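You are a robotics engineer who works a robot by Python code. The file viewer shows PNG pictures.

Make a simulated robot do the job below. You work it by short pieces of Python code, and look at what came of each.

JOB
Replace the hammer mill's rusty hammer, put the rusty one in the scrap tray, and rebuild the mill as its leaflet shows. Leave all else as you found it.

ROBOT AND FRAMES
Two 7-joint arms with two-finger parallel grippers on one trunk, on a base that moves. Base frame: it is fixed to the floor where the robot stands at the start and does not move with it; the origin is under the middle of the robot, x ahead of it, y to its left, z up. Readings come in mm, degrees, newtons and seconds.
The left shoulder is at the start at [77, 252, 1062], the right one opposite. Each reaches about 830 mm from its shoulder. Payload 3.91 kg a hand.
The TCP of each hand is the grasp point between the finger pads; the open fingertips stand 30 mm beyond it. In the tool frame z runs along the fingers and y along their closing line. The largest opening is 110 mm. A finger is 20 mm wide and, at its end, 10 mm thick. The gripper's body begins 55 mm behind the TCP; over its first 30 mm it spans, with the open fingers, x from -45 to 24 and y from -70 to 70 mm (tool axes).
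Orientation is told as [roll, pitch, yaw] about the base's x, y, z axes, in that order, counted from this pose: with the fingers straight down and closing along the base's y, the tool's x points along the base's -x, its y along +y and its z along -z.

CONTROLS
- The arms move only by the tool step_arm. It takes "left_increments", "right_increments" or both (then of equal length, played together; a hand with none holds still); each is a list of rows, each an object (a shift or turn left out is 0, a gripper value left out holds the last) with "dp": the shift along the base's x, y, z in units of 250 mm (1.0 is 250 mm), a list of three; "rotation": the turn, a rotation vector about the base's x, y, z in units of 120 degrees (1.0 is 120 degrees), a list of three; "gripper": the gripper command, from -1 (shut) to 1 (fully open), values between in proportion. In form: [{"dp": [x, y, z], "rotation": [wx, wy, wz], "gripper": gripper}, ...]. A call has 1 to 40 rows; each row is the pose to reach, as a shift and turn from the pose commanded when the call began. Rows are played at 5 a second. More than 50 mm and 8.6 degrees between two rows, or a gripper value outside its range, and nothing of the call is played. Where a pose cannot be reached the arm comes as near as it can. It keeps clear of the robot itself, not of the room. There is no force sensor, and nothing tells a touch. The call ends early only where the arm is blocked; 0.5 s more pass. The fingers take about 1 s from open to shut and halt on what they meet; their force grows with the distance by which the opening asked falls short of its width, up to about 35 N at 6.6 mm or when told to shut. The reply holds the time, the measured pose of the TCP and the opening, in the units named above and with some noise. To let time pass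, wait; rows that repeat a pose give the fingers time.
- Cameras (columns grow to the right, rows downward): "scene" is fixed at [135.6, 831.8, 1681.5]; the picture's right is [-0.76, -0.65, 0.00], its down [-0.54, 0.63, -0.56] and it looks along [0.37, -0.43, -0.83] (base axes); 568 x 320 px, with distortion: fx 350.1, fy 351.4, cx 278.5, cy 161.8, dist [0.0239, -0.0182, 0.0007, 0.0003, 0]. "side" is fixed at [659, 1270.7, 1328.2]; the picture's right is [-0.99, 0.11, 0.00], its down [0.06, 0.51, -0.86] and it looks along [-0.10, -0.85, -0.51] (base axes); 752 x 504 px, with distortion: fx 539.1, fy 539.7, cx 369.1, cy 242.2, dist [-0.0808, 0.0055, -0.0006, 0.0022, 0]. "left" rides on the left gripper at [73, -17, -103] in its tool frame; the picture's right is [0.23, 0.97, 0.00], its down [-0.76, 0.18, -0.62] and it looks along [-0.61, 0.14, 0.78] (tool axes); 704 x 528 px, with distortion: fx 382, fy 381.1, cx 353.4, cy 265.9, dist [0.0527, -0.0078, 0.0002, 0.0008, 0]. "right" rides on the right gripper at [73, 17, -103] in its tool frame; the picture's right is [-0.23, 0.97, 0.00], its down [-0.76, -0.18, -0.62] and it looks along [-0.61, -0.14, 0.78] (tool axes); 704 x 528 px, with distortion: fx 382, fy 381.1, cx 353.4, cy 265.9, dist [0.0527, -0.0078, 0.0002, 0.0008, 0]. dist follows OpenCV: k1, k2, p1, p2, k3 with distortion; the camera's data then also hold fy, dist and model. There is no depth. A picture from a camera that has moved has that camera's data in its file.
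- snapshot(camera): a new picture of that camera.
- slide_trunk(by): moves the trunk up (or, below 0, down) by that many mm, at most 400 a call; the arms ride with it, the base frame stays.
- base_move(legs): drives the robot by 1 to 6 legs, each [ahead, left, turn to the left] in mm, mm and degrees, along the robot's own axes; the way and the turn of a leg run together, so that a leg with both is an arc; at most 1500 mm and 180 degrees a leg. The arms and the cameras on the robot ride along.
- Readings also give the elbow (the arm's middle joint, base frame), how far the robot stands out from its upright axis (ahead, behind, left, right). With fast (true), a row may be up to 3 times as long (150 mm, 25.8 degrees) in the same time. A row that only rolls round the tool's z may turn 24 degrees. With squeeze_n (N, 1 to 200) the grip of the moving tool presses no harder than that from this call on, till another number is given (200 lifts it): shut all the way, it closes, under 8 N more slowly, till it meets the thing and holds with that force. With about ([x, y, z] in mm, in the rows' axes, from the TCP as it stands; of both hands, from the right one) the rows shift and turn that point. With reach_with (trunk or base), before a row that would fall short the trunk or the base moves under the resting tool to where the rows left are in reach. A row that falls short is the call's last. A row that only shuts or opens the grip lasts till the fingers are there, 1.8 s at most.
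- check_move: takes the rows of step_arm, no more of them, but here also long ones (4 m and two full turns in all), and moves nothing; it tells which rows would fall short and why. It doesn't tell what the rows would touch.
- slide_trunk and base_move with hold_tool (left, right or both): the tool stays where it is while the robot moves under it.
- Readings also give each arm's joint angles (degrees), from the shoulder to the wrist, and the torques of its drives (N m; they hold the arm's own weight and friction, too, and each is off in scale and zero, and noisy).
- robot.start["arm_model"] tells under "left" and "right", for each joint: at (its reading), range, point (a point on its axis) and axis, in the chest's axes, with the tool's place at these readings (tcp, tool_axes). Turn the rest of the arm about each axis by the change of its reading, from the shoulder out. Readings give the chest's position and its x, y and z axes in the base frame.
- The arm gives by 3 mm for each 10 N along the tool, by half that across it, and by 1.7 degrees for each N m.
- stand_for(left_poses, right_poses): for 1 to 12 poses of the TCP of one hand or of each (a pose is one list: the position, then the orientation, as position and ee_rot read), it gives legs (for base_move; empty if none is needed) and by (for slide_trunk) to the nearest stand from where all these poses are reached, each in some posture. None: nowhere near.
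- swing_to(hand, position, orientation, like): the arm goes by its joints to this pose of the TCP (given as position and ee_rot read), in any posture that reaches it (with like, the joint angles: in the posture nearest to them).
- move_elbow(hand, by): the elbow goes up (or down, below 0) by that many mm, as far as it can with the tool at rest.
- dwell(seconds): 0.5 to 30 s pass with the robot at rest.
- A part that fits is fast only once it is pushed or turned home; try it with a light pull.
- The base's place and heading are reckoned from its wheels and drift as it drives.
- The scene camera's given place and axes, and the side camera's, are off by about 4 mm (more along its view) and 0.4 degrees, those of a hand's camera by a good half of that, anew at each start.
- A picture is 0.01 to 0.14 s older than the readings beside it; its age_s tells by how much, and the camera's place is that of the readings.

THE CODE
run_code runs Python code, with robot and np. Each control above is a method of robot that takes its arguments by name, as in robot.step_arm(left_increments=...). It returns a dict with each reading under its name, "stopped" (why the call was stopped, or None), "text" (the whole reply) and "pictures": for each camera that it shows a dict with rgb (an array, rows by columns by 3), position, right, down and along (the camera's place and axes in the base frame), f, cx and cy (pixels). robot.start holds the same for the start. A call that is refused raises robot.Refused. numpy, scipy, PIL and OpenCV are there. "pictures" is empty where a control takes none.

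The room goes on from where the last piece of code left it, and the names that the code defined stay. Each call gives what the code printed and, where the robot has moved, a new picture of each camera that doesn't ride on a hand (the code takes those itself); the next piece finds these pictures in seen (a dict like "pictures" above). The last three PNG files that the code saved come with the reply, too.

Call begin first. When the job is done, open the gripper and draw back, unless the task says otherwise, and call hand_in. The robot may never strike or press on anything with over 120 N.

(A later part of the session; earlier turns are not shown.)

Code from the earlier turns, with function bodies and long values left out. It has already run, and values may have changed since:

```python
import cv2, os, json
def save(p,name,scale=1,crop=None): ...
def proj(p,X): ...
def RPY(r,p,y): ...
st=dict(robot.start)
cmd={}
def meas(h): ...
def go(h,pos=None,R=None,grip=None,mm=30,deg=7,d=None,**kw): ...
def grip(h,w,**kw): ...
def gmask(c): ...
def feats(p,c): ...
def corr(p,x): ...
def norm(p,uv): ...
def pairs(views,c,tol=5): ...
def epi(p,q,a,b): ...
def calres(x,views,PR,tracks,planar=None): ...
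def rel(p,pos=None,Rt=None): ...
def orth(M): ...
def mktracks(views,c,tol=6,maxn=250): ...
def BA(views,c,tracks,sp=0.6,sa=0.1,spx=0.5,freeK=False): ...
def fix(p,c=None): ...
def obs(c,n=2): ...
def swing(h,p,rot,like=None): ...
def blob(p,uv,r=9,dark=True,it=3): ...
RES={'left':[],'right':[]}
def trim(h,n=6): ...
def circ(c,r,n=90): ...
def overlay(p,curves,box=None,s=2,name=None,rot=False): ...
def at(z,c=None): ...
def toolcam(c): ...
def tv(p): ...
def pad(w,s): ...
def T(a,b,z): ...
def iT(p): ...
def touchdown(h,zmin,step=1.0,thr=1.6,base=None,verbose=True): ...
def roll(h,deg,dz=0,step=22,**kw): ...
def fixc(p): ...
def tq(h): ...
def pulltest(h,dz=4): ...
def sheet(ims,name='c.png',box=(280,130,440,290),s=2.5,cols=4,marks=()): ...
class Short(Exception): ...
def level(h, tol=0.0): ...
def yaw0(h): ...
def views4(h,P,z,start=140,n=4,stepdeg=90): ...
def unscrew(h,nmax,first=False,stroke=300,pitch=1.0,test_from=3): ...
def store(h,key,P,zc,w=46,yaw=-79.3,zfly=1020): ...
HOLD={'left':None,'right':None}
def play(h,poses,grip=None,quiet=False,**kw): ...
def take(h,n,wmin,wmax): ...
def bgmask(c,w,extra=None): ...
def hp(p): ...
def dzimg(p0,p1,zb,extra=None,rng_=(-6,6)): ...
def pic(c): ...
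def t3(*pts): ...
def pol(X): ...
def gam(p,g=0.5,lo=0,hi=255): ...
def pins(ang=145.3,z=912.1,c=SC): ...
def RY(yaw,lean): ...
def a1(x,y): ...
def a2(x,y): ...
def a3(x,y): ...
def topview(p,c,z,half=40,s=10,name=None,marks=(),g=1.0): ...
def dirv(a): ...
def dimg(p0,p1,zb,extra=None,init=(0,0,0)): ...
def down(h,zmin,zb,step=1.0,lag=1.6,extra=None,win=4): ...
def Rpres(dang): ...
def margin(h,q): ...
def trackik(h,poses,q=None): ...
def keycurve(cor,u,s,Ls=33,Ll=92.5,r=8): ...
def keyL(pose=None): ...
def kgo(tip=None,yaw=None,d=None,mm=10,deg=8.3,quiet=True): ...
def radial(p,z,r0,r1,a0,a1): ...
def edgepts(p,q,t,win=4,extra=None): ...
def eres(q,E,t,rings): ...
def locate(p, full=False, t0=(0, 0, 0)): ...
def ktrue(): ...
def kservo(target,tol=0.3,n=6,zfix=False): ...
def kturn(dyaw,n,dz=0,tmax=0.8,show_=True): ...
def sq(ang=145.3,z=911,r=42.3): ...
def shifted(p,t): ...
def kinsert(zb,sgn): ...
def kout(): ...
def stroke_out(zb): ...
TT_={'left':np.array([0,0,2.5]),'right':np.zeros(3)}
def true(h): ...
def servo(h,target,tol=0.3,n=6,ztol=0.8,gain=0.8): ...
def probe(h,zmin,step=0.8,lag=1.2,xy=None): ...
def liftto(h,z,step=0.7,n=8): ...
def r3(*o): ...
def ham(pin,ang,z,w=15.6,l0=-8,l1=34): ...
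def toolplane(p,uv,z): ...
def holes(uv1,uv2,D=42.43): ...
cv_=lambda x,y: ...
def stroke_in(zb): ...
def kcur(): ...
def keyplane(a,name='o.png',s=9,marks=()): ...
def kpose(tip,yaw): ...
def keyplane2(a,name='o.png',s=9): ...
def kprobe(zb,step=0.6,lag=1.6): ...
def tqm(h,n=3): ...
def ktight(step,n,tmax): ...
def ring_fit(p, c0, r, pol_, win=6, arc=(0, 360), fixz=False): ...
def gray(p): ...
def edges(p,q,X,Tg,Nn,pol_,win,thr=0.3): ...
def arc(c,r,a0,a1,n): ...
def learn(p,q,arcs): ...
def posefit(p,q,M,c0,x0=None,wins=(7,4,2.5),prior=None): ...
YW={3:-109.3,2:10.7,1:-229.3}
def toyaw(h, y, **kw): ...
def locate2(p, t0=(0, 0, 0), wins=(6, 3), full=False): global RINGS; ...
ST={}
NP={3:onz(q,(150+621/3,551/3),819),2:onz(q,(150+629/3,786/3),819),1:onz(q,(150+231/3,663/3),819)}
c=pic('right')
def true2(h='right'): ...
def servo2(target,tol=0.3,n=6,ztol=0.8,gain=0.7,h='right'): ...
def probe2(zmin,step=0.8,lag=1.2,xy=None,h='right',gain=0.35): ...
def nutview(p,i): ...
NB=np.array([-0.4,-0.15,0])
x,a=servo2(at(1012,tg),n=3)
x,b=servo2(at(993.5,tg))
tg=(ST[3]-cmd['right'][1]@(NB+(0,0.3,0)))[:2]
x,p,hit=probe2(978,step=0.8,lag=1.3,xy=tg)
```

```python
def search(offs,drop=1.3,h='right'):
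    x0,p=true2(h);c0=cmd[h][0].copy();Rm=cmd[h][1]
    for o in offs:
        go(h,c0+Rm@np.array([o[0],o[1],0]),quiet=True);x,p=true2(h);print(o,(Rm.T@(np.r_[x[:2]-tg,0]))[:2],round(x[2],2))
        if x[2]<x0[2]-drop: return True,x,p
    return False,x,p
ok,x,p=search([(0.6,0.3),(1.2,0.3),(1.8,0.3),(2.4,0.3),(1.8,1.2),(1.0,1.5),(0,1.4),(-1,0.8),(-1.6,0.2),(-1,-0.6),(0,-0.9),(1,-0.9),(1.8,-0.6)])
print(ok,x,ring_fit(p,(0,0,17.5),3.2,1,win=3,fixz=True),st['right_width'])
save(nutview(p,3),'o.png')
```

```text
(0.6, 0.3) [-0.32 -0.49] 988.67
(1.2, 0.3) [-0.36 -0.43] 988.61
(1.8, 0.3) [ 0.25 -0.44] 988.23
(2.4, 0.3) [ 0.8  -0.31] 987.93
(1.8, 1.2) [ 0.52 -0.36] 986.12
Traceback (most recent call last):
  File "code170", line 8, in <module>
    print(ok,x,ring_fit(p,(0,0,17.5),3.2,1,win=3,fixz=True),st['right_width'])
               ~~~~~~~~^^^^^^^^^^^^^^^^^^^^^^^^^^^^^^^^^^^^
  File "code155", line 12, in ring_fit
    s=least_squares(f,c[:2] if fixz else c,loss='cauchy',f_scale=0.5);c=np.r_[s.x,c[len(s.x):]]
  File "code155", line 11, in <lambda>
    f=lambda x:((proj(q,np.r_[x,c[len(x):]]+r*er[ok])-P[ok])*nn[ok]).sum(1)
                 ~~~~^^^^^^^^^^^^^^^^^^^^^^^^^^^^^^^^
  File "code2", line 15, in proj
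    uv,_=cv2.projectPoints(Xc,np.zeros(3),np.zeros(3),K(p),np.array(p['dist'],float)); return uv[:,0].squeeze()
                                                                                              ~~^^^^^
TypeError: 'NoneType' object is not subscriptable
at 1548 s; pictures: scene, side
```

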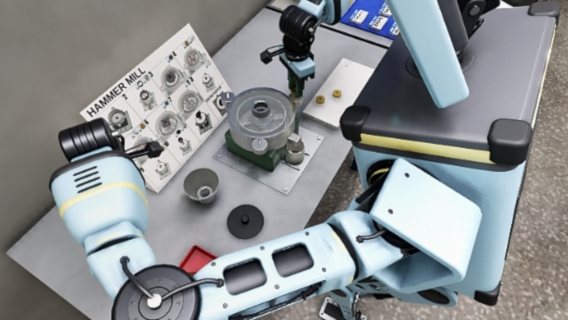

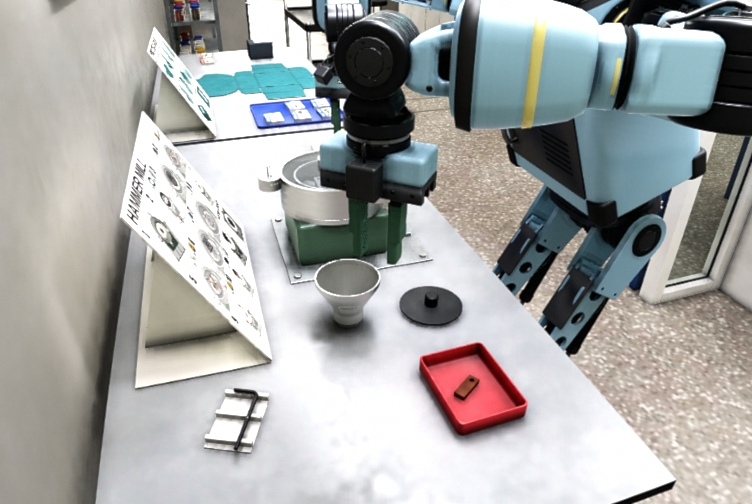

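```python
tg=tg+(cmd['right'][1]@np.array([0.55,-0.35,0]))[:2]
go('right',d=cmd['right'][1]@np.array([-0.6,-0.6,0]),quiet=True)
x,p,hit=probe2(972,step=1.0,lag=1.5,xy=tg)
print(x,hit,st['right_width'])
save(nutview(p,3),'o.png')
```

```text
probe hit 984.2:985.36(0.1,-0.2) 983.2:984.41(0.0,-0.2) 982.2:983.21(-0.1,-0.2) 981.2:982.50(-0.2,-0.3) 980.2:981.79(-0.2,-0.5) 979.2:981.02(-0.1,-0.5) 978.2:979.91(-0.2,-0.6) 977.2:978.60(-0.3,-0.7) 976.2:977.39(-0.4,-0.8) 975.2:976.67(-0.4,-0.9) 974.2:975.86(-0.5,-1.0) 973.2:975.65(-0.5,-1.0) 972.2:974.20(0.1,0.4) 971.2:973.20(0.4,1.8) 970.2:972.97(0.3,1.8) 969.2:972.98(0.4,1.8)
[584.11 245.52 972.98] True 28.8
at 1555 s; pictures: scene, side, o.png
```

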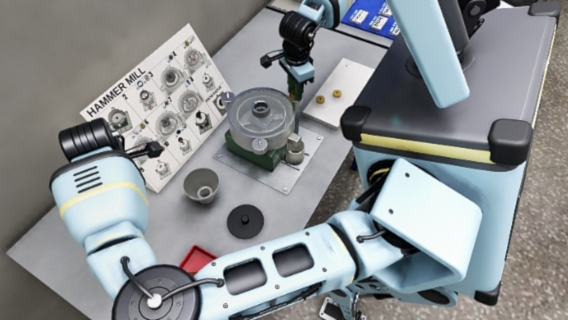

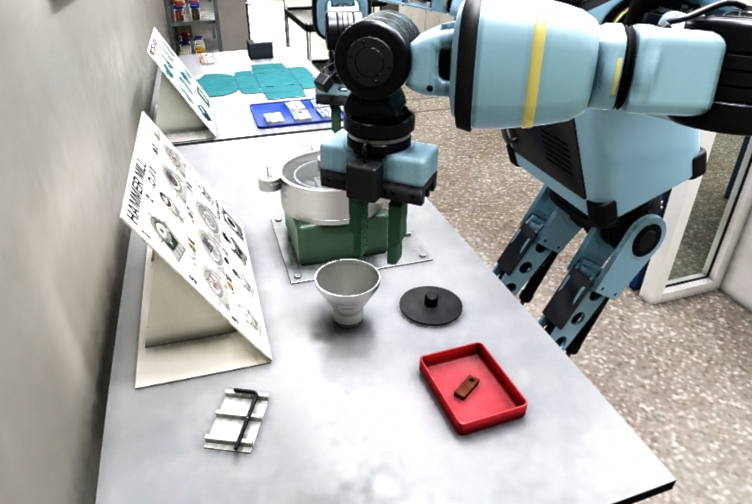

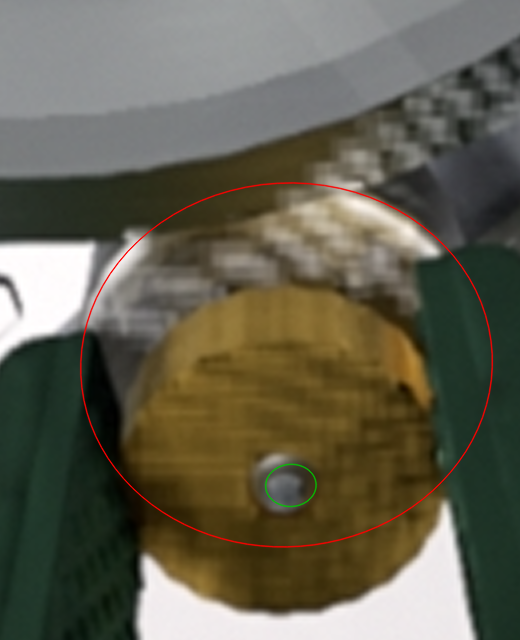

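```python
grip('right',42,quiet=True,squeeze_n=200);HOLD['right']=None
x,p=true2();print(x,cmd['right'][0])
x,p=servo2(at(974.3,ST[3]-cmd['right'][1]@np.array([0,0.5,0])))
ims=[p]
y0=YW[3]
roll('right',80);ims.append(pic('right'))
roll('right',88);ims.append(pic('right'))
print(st['right_joint angles'],cmd['right'][0],meas('right')[0])
sheet(ims,'c.png',box=(300,160,420,280),s=4.2,cols=3,marks=[circ((0,0,16),2.3),circ((0,0,17),15)])
```

```text
[586.7  246.47 978.28] [587.31 246.41 969.17]
servo 5 [582.95 242.97 974.85] cmd [584.49 243.47 974.22]
[120.0, 37.6, -105.2, 117.8, -88.1, 78.2, -148.8] [584.49 243.47 974.22] [583.6 243.6 974.4]
at 1562 s; pictures: scene, side, c.png
```

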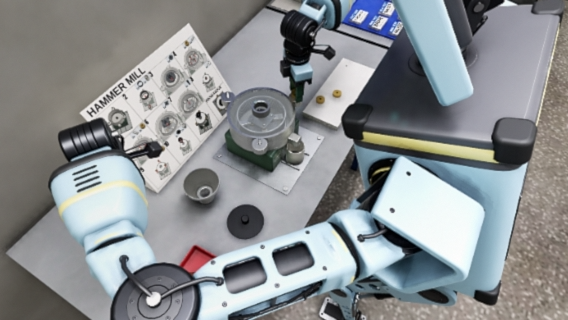

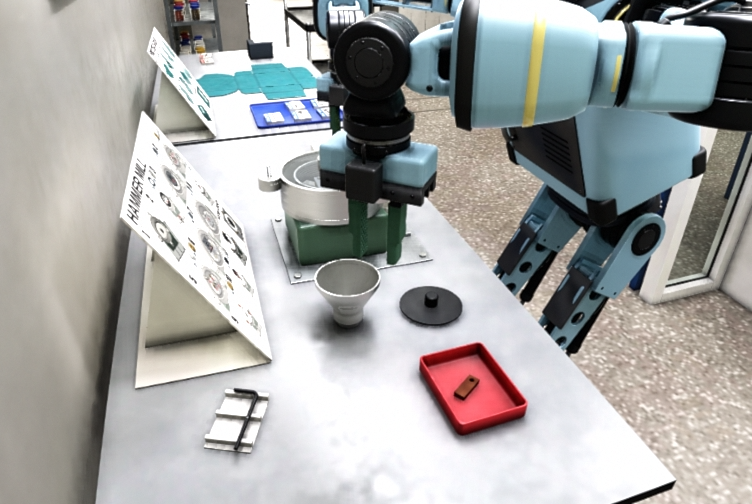

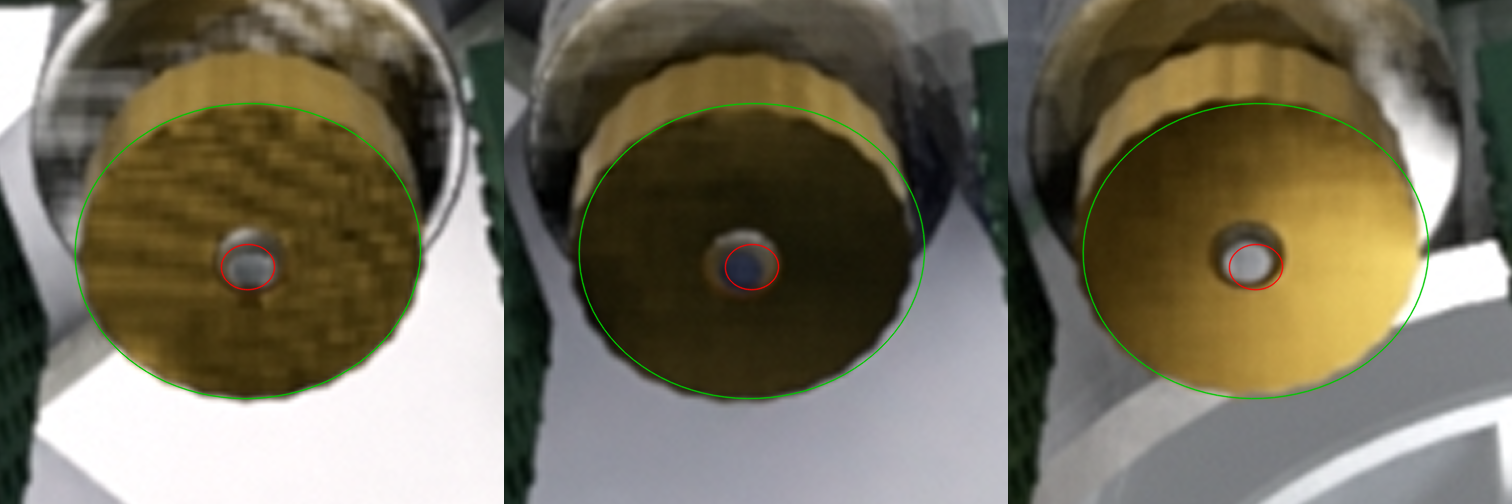

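```python
def nstroke(first=False,press=0.8,back=True):
    take('right',200,27,31);HOLD['right']=None
    go('right',d=(0,0,-press),quiet=True)
    ts=[]
    for k in range(3):
        roll('right',-100);ts.append(tq('right'))
    print('t7',ts,'w',st['right_width'],'z',cmd['right'][0][2].round(1),meas('right')[0],st['right_joint angles'][6])
    return pic('right')
a=nstroke(press=1.5)
z0=meas('right')[0][2];go('right',d=(0,0,1.0),quiet=True)
print('pull',pulltest('right',4));b=pic('right');go('right',d=(0,0,-4),quiet=True)
grip('right',42,quiet=True);c=pic('right')
sheet([a,b,c],'c.png',box=(290,130,430,280),s=3.6,cols=3,marks=[circ((0,0,16),2.3),circ((0,0,17),15)])
```

```text
grip 28.8
t7 [0.02, 0.03, 0.05] w 28.8 z 972.7 [584.3 242.5 973.2] 151.6
pull 0.09999999999990905
at 1571 s; pictures: scene, side, c.png
```

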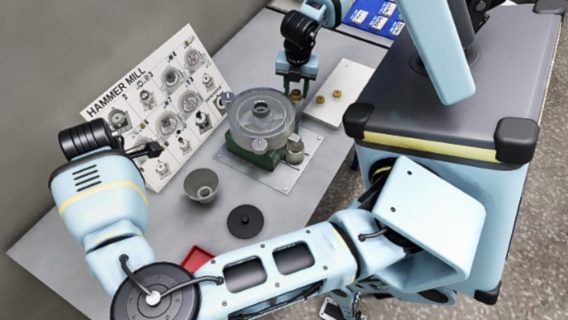

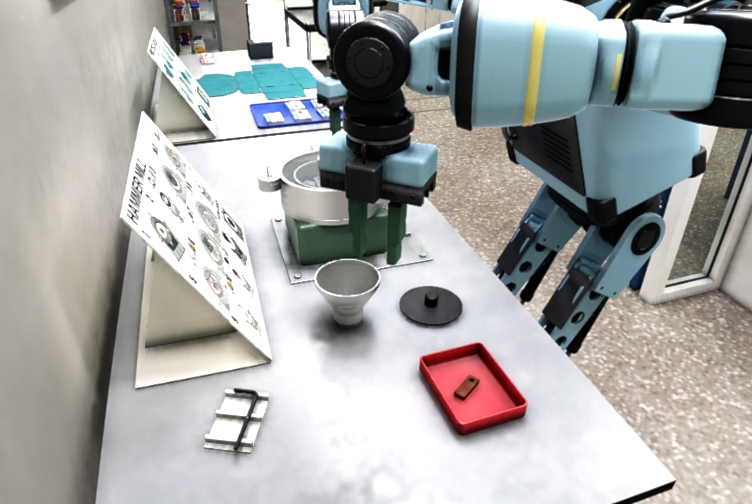

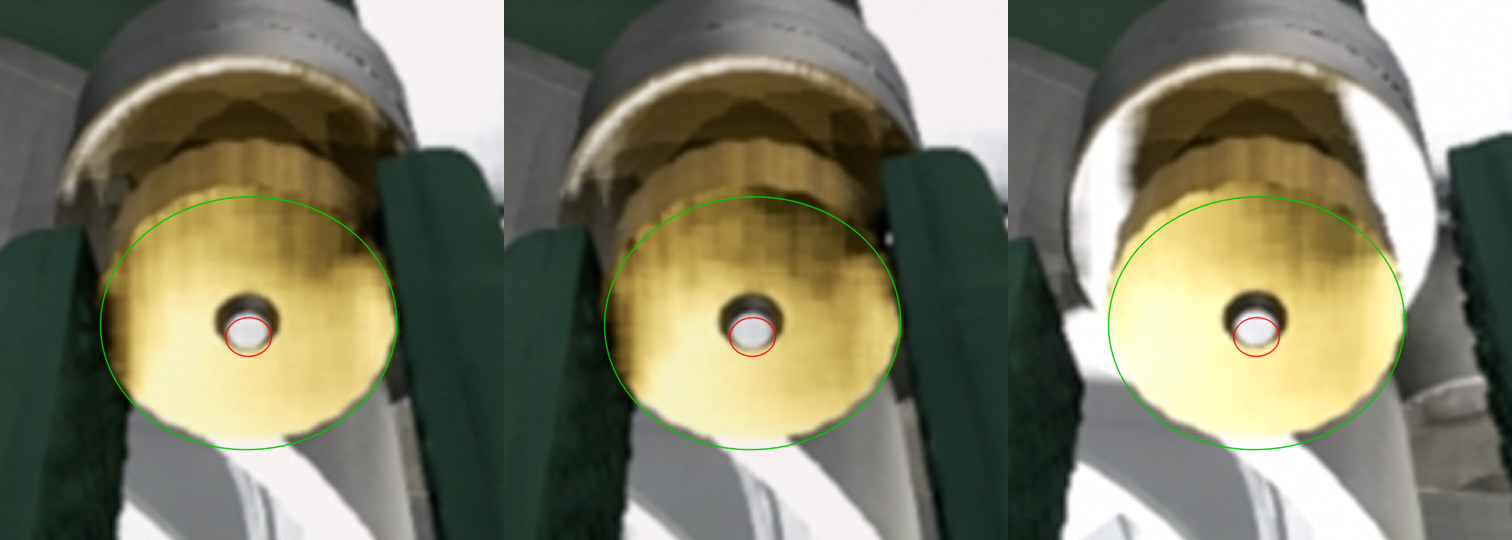

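```python
ims=[]
for k in range(3):
    roll('right',300);go('right',d=(0,0,0.2),quiet=True)
    ims.append(nstroke(press=0.8))
    grip('right',42,quiet=True)
roll('right',300);ims.append(pic('right'))
sheet(ims,'c.png',box=(290,130,430,280),s=2.7,cols=4,marks=[circ((0,0,16),2.3),circ((0,0,17),15)])
```

```text
grip 28.9
t7 [0.02, 0.08, 0.13] w 28.9 z 973.1 [584.6 242.  972.8] 151.4
grip 29.0
t7 [0.11, 0.08, -0.03] w 29.0 z 972.5 [584.6 242.6 972.9] 151.1
grip 29.0
t7 [0.09, 0.07, 0.12] w 29.0 z 971.9 [585.2 243.7 971.3] 151.5
at 1608 s; pictures: scene, side, c.png
```

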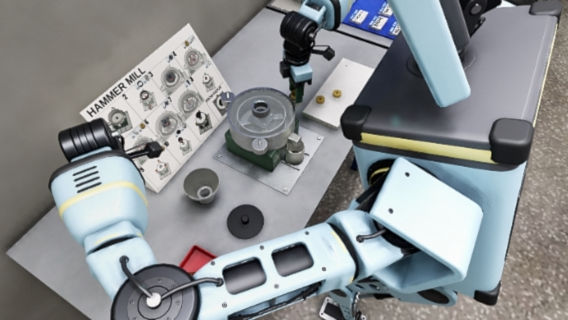

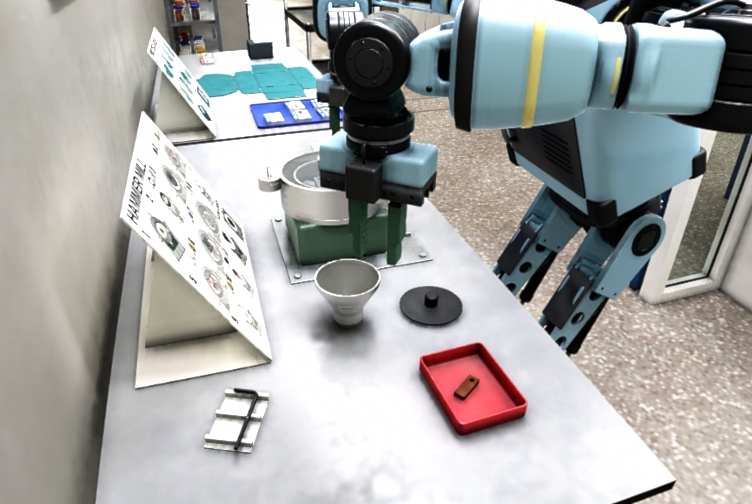

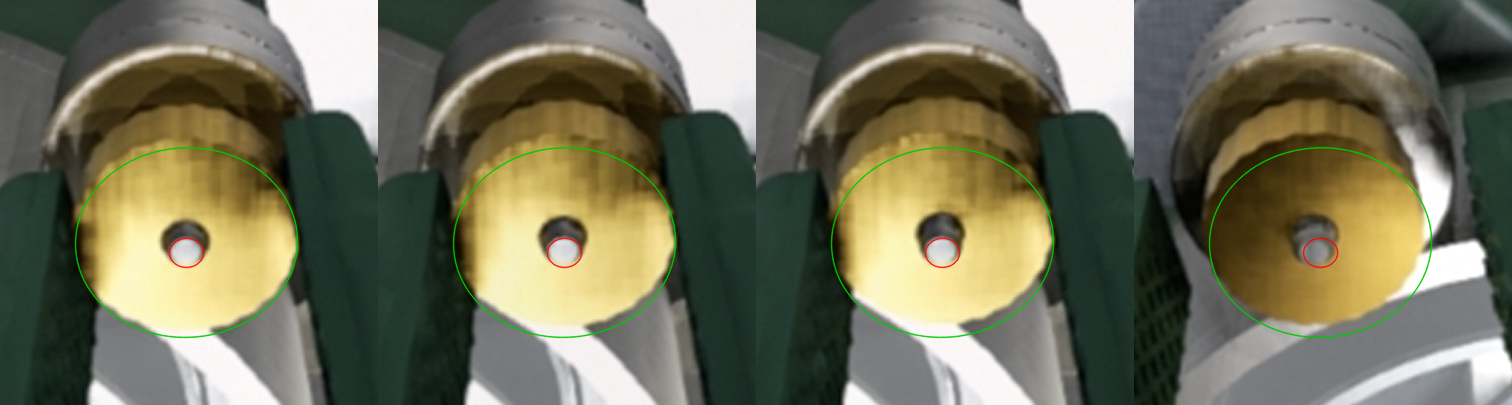

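```python
def nfinish(tmax=0.42,total=300):
    take('right',200,27,31);HOLD['right']=None
    go('right',d=(0,0,-0.6),quiet=True);done=0;log=[];t=0
    while done<total:
        s=15 if t<0.2 else 6
        roll('right',-s);done+=s;v=tqm('right',2 if t<0.2 else 3);t=np.mean(v);log.append('%d:%.2f'%(done,t))
        if t>tmax: break
    print(' '.join(log),'w',st['right_width'],'q7',st['right_joint angles'][6],meas('right')[0]);return t,done
a=pic('right')
print(nfinish())
b=pic('right')
sheet([a,b],'c.png',box=(290,130,430,280),s=4,cols=4,marks=[circ((0,0,16),2.3),circ((0,0,17),15)])
```

```text
grip 29.1
15:0.08 30:-0.01 45:0.05 60:0.06 75:0.06 90:0.07 105:0.12 120:0.08 135:0.04 150:0.11 165:0.12 180:0.01 195:-0.02 210:0.09 225:0.19 240:0.19 255:0.29 261:0.25 267:0.25 273:0.24 279:0.25 285:0.31 291:0.39 297:0.39 303:0.41 w 29.1 q7 154.2 [583.9 243.3 971. ]
(np.float64(0.41333333333333333), 303)
at 1641 s; pictures: scene, side, c.png
```

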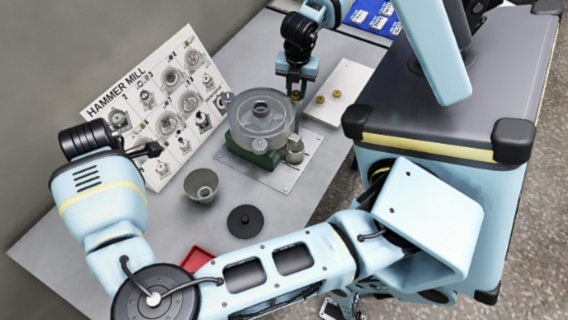

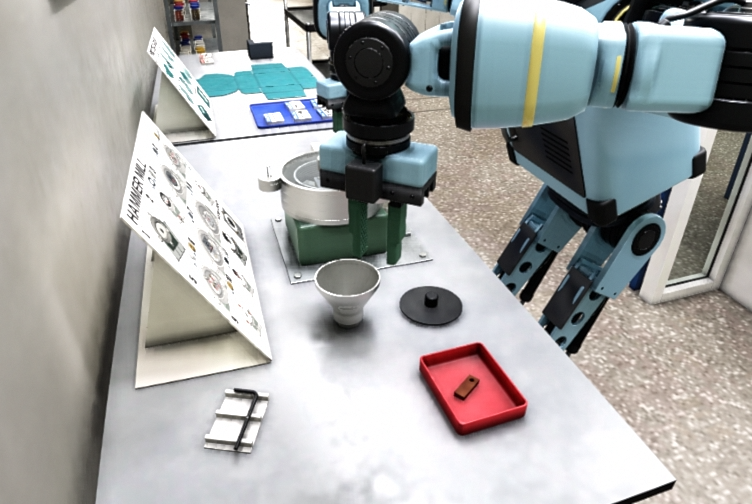

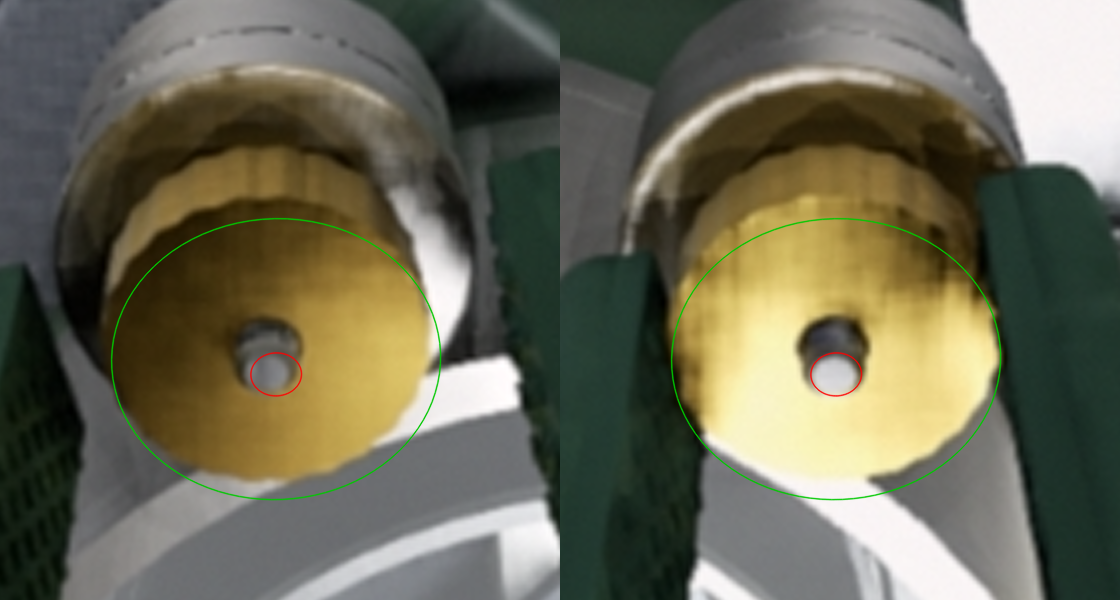

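```python
roll('right',-10);print(tqm('right',4))
roll('right',1);grip('right',42,quiet=True)
go('right',d=(0,0,35),mm=10,quiet=True)
toyaw('right',-169.3)
go('right',(575,100,1000),RPY(0,0,-169.3),mm=25,quiet=True)
go('right',at(900,NP[2]),mm=20,quiet=True)
go('right',at(850,NP[2]),mm=10,quiet=True)
go('right',at(837,NP[2]),mm=3)
a=pic('right')
sheet([a],'c.png',box=(280,130,430,280),s=4,cols=3,marks=[circ((-0.7,0,17.5),15),circ((-0.7,0,17.5),3.2)])
```

```text
[0.31, 0.12, 0.19, 0.08]
right pos [558.2  41.2 836.4] rot [-0.1, 0.1, -169.2] w 41.9 err [-1.2  -0.39 -0.6 ] [ 0.12 -0.08  0.1 ] q [ 109   70 -120  124 -110   64   59]
at 1653 s; pictures: scene, side, c.png
```

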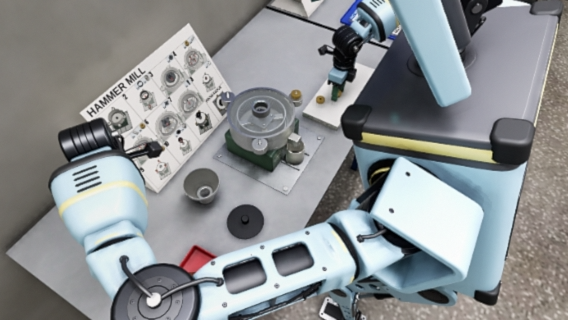

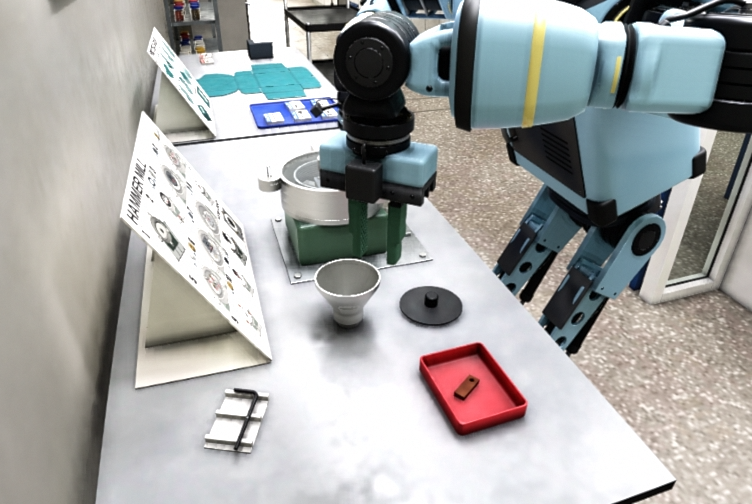

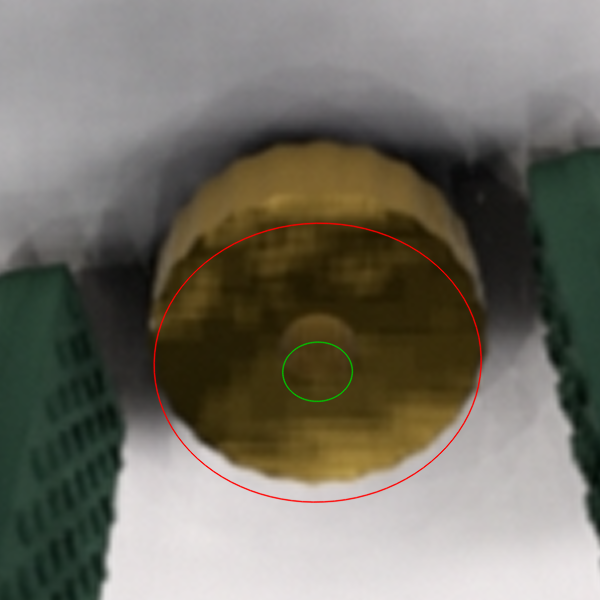

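```python
go('right',d=(0,0,40),mm=15,quiet=True)
go('right',(575,100,1005),mm=25,quiet=True)
go('right',at(1005,ST[3]),RPY(0,0,-109.3),mm=25,quiet=True)
go('right',at(985,ST[3]),mm=8,quiet=True)
TT_['right']=np.array([0,0,1.])
x,p=servo2(at(973.5,ST[3]-cmd['right'][1]@np.array([0,0.5,0])),n=4)
print('free',tqm('right',4))
take('right',200,27,31);HOLD['right']=None
ims=[pic('right')];print('gripped',tqm('right',3))
for k in range(3):
    roll('right',-1.5);print(k,tqm('right',4),RES['right'][-1][5].round(2),st['right_width']);ims.append(pic('right'))
sheet(ims,'c.png',box=(290,130,430,280),s=2.7,cols=4)
```

```text
servo 3 [584.08 242.93 973.69] cmd [584.7  243.78 972.64]
free [0.03, 0.0, -0.04, 0.01]
grip 28.2
gripped [-0.02, 0.03, 0.0]
0 [0.14, 0.13, 0.02, 0.03] 0.1 28.6
1 [0.19, 0.2, 0.17, 0.16] 0.2 28.5
2 [0.32, 0.25, 0.09, 0.18] 0.6 28.5
at 1670 s; pictures: scene, side, c.png
```

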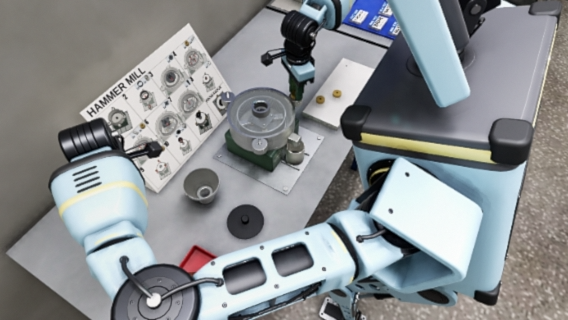

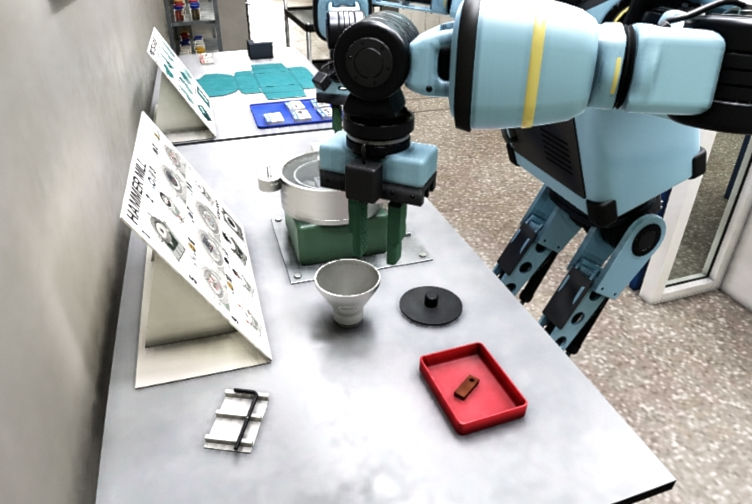

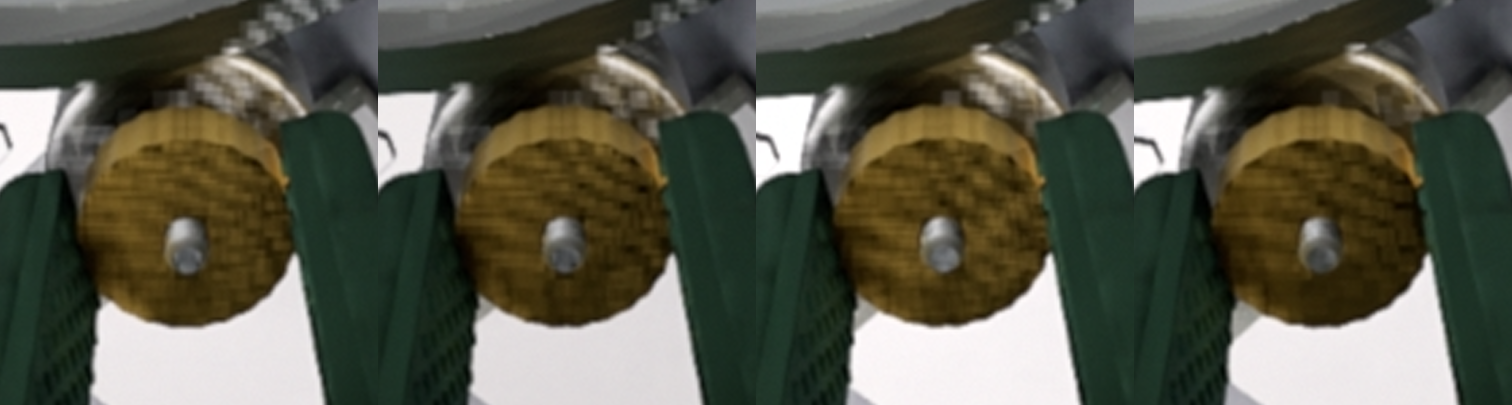

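```python
def knurl(p,c=(0,0,22),r=15):
    aa=np.radians(np.arange(-45,45,0.25));zz=np.arange(-2.5,2.6,0.5)
    X=np.array([[c[0]+r*np.cos(a),c[1]+r*np.sin(a),c[2]+z] for z in zz for a in aa]);uv=proj(tv(p),X).astype(np.float32).reshape(len(zz),len(aa),2)
    v=cv2.remap(cv2.cvtColor(p['rgb'],cv2.COLOR_RGB2GRAY).astype(np.float32),uv[...,0],uv[...,1],cv2.INTER_CUBIC).mean(0)
    from scipy.ndimage import gaussian_filter1d as gf
    return v-gf(v,24)
for k in range(4):
    roll('right',-3);print(k,tqm('right',3),RES['right'][-1][5].round(2),st['right_width']);ims.append(pic('right'))
K_=[knurl(p,(0,0,25.5)) for p in ims]
im=np.vstack([np.repeat(np.clip(128+k*14,0,255)[None],40,0) for k in K_]).astype(np.uint8)
save(np.dstack([cv2.resize(im,None,fx=3,fy=1.5)]*3),'k.png')
sheet(ims,'c.png',box=(310,150,410,250),s=3.7,cols=4)
```

```text
0 [0.54, 0.42, 0.36] 0.8 28.2
1 [0.54, 0.37, 0.31] 0.8 28.3
2 [0.59, 0.45, 0.36] 1.1 28.3
3 [0.59, 0.39, 0.31] 1.0 28.3
at 1676 s; pictures: scene, side, k.png, c.png
```

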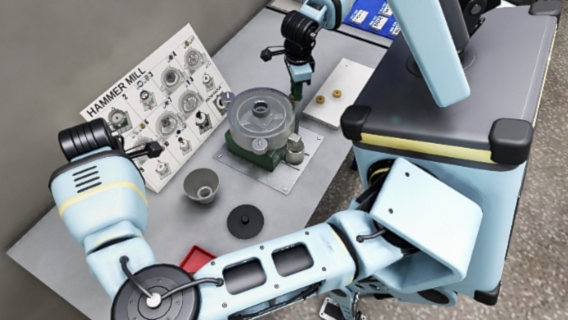

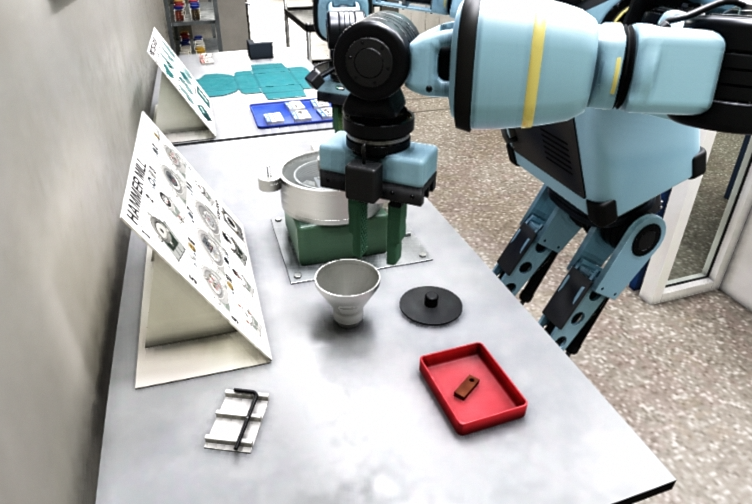

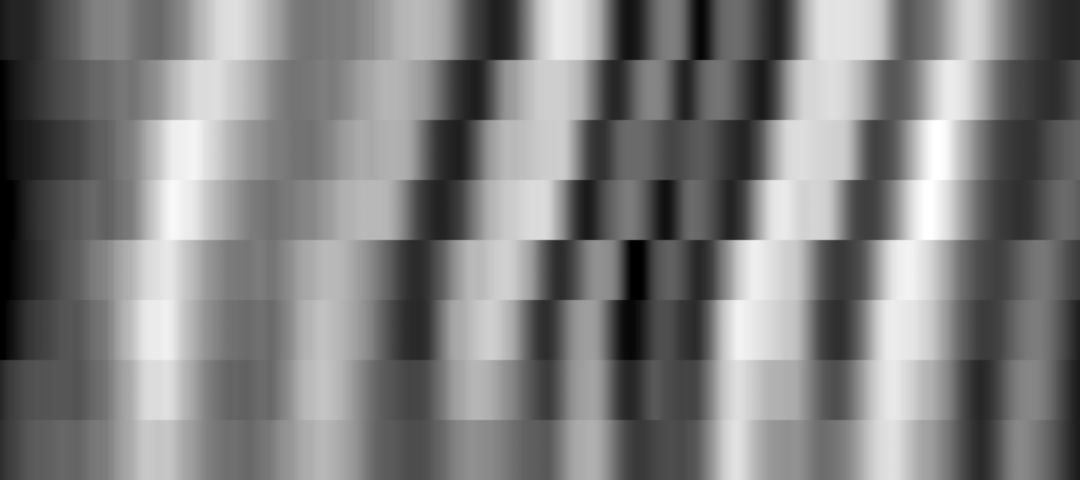

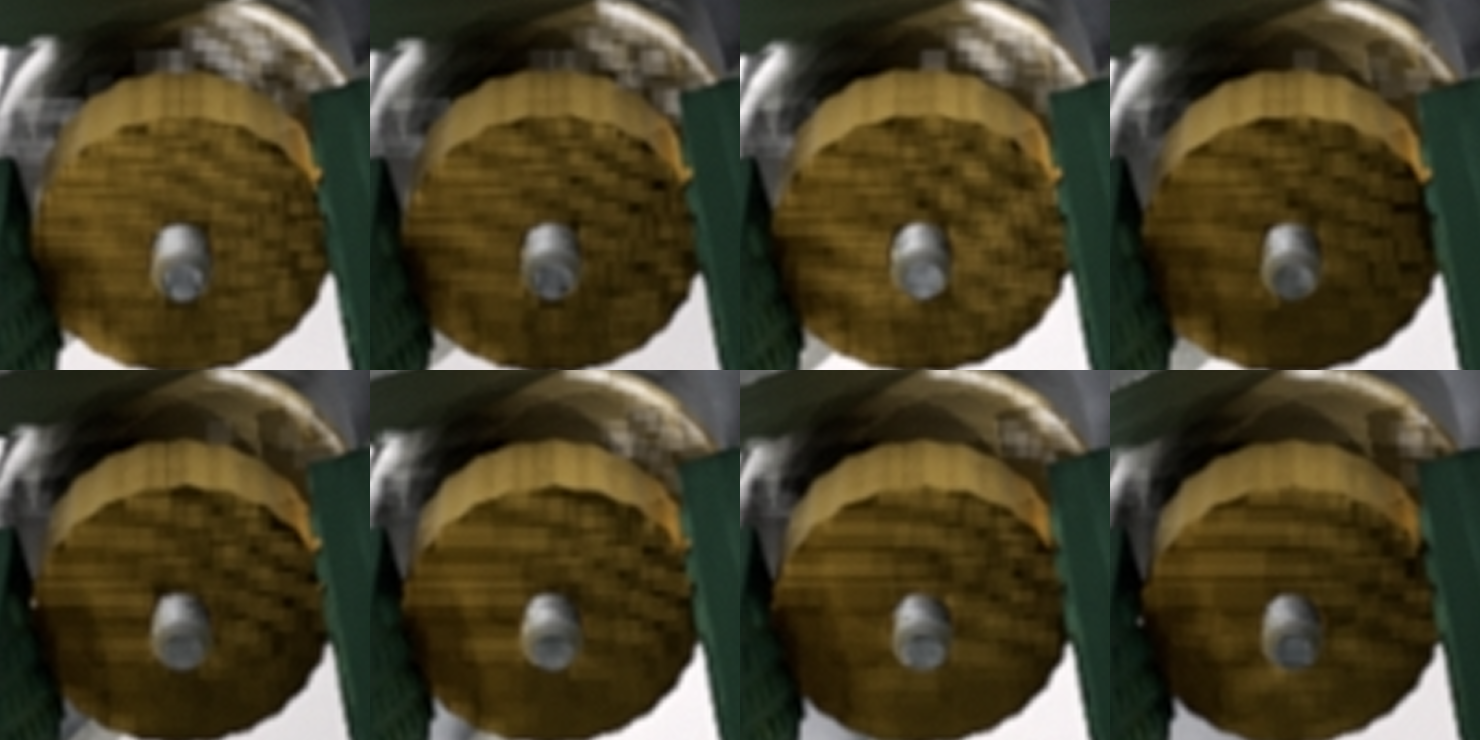

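```python
roll('right',1);grip('right',42,quiet=True)
go('right',d=(0,0,35),mm=10,quiet=True)
go('right',(575,100,1000),RPY(0,0,-169.3),mm=25,quiet=True)
go('right',at(900,NP[2]),mm=20,quiet=True)
P2=NP[2]+cmd['right'][1]@np.array([1.6,0,0])
go('right',at(850,P2),mm=10,quiet=True)
go('right',at(836.3,P2),mm=3)
a=pic('right')
take('right',18,27,31.5)
b=pic('right')
go('right',d=(0,0,10),mm=3,quiet=True)
go('right',d=(0,0,40),mm=10,quiet=True)
go('right',R=RPY(0,0,-109.3),deg=5)
c=pic('right')
def bore(p):
    try: return ring_fit(p,(0,0,17.5),3.2,1,win=4,fixz=True)
    except Exception as e: return None
print(bore(c))
sheet([a,b,c],'c.png',box=(290,140,420,270),s=3.9,cols=3,marks=[circ((-0.7,-0.2,17.5),15),circ((-0.7,-0.2,17.5),3.2)])
```

```text
right pos [559.7  42.  836.8] rot [-0.3, 0.2, -169.3] w 42.3 err [-1.27  0.11  0.5 ] [ 0.33 -0.14  0.  ] q [ 107   70 -118  124 -110   64   59]
grip 28.4
right pos [561.4  41.8 887.4] rot [-0.3, 0.2, -109.4] w 28.4 err [ 0.43 -0.09  1.1 ] [ 0.29  0.22 -0.1 ] q [ 115   73 -117  128 -104   71   -3]
(array([-0.41, -0.22, 17.5 ]), 120, 0.24)
at 1692 s; pictures: scene, side, c.png
```

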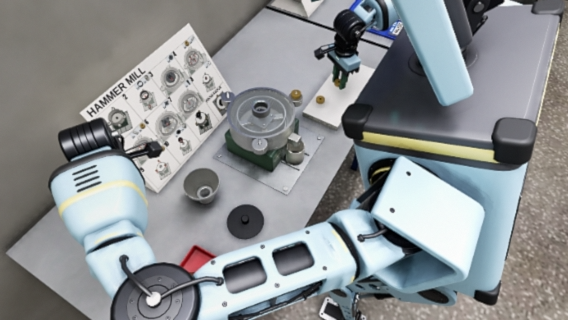

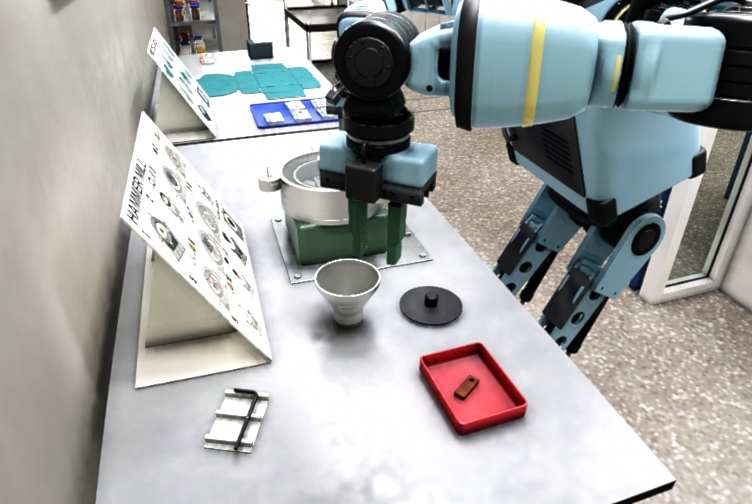

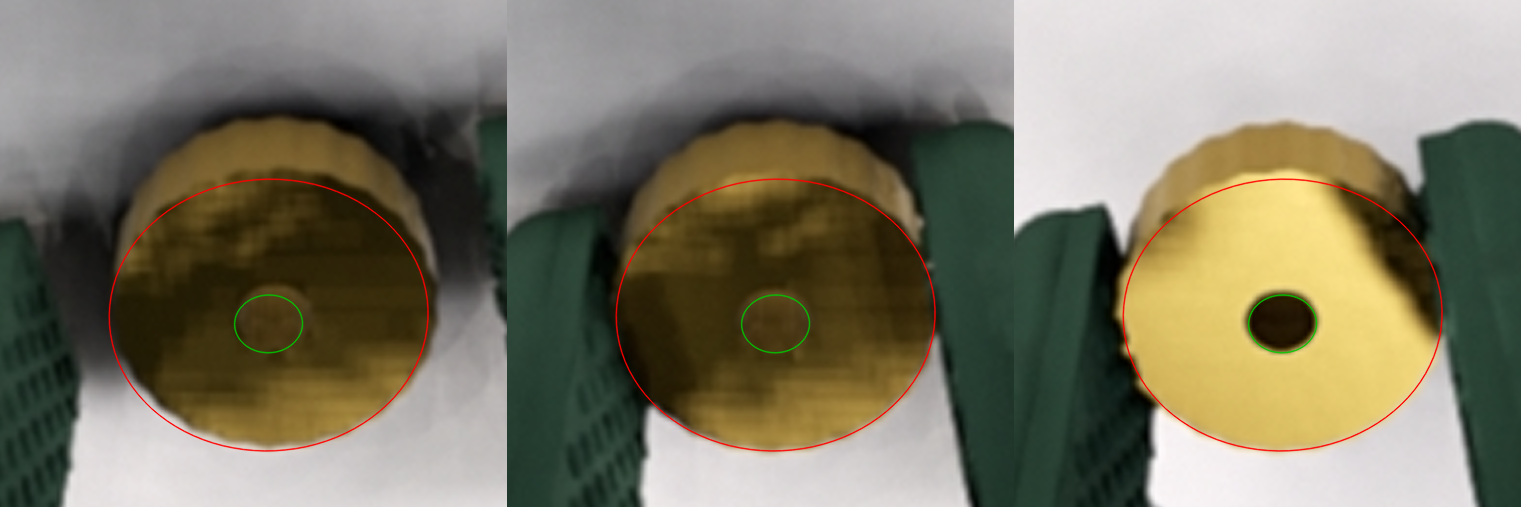

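```python
go('right',(580,100,1008),mm=12,quiet=True)
go('right',(700,250,1012),RPY(0,0,-40),mm=12,deg=5,quiet=True)
go('right',at(1012,ST[2]),RPY(0,0,10.7),mm=12,deg=5)
TT_['right']=np.array([0,0,1.])
NB=np.array([-0.65,-0.15,0]);tg=(ST[2]-cmd['right'][1]@NB)[:2]
go('right',d=(0,0,8),quiet=True)
x,a=servo2(at(1021,tg),n=3)
go('right',d=(0,0,-10),mm=4,quiet=True)
x,b=servo2(at(1010,tg),n=3)
def nutview(p,i):
    q=shifted(p,p['t']);return overlay(q,[circ(at(939.1,ST[i]),20.7),circ(at(958.3,ST[i]),2.3),circ(at(939.1,ST[i]),3),circ(at(949,ST[i]),3)],box=(300,100,410,260),s=6)
print(bore(b),st['right_width'])
save(np.hstack([nutview(a,2),nutview(b,2)]),'o.png')
```

```text
right pos [ 735.5  372.8 1012.1] rot [-0.3, 0.2, 11.0] w 28.4 err [-0.28 -0.55  0.1 ] [-0.33  0.14  0.3 ] q [ 116    8  -98   62  -82   87 -127]
servo 2 [ 734.85  373.12 1021.2 ] cmd [ 735.25  375.5  1020.8 ]
servo 1 [ 734.9   373.49 1010.35] cmd [ 735.36  375.45 1010.06]
(array([ 1.63,  0.23, 17.5 ]), 120, 0.22) 28.4
at 1705 s; pictures: scene, side, o.png
```

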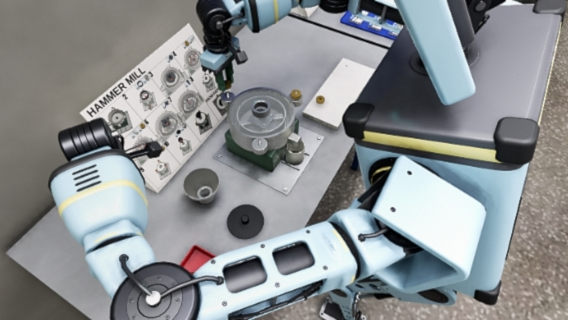

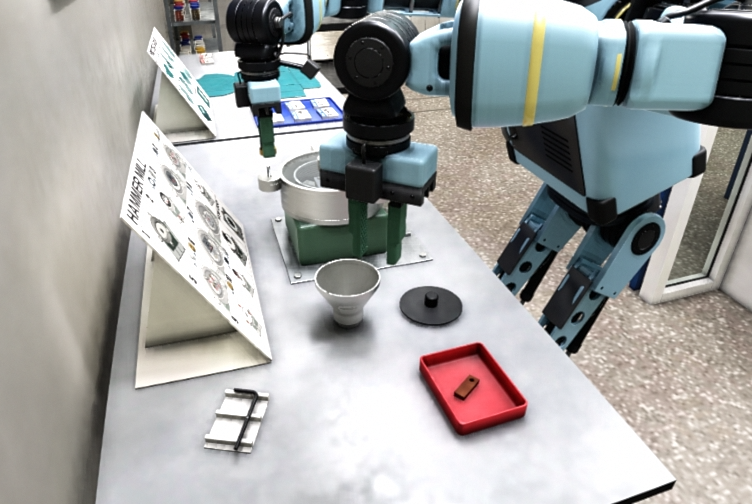

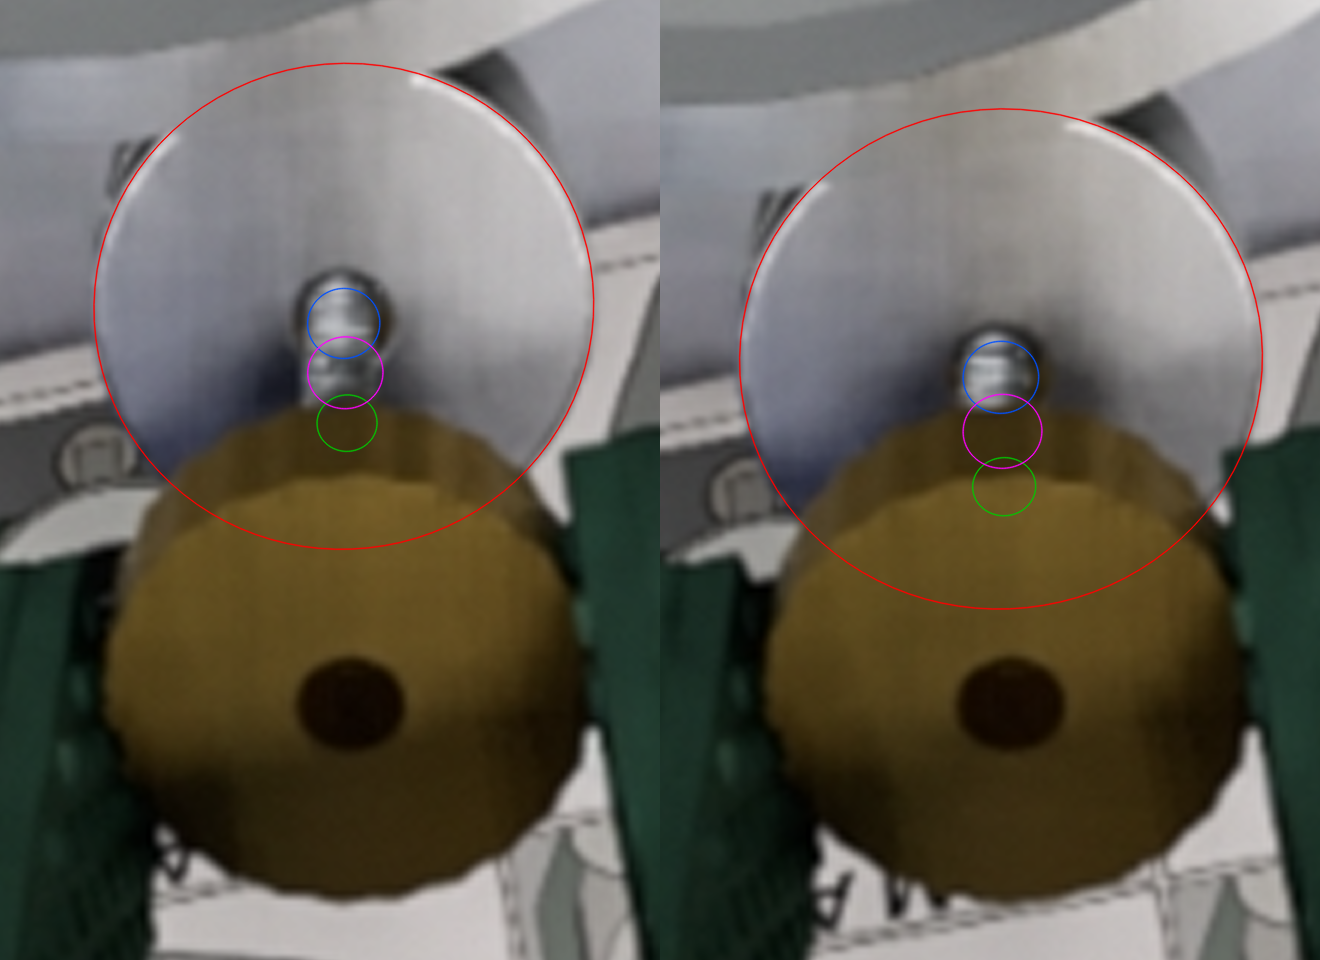

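```python
tg=(ST[2]-cmd['right'][1]@(NB+(0,0.3,0)))[:2]
go('right',d=(0,0,-12),mm=4,quiet=True)
x,b=servo2(at(997,tg),n=4)
print(bore(b))
x,p,hit=probe2(986,step=0.8,lag=1.3,xy=tg,gain=0.3)
print(x,hit,bore(p),st['right_width'])
save(np.hstack([nutview(b,2),nutview(p,2)]),'o.png')
```

```text
servo 3 [735.91 372.47 996.21] cmd [734.91 374.73 996.64]
(array([ 1.64,  0.2 , 17.5 ]), 120, 0.22)
probe hit 995.8:996.49(0.4,-0.3) 995.0:995.61(0.0,0.3) 994.2:994.98(0.1,0.2) 993.4:993.94(0.2,0.2) 992.6:992.08(0.2,0.1) 991.8:992.01(-0.5,-0.4) 991.0:992.04(-0.4,0.1) 990.2:991.46(-0.4,0.1) 989.4:991.43(-0.3,0.1)
[734.84 373.14 991.43] True (array([ 1.63,  0.21, 17.5 ]), 120, 0.23) 28.4
at 1711 s; pictures: scene, side, o.png
```

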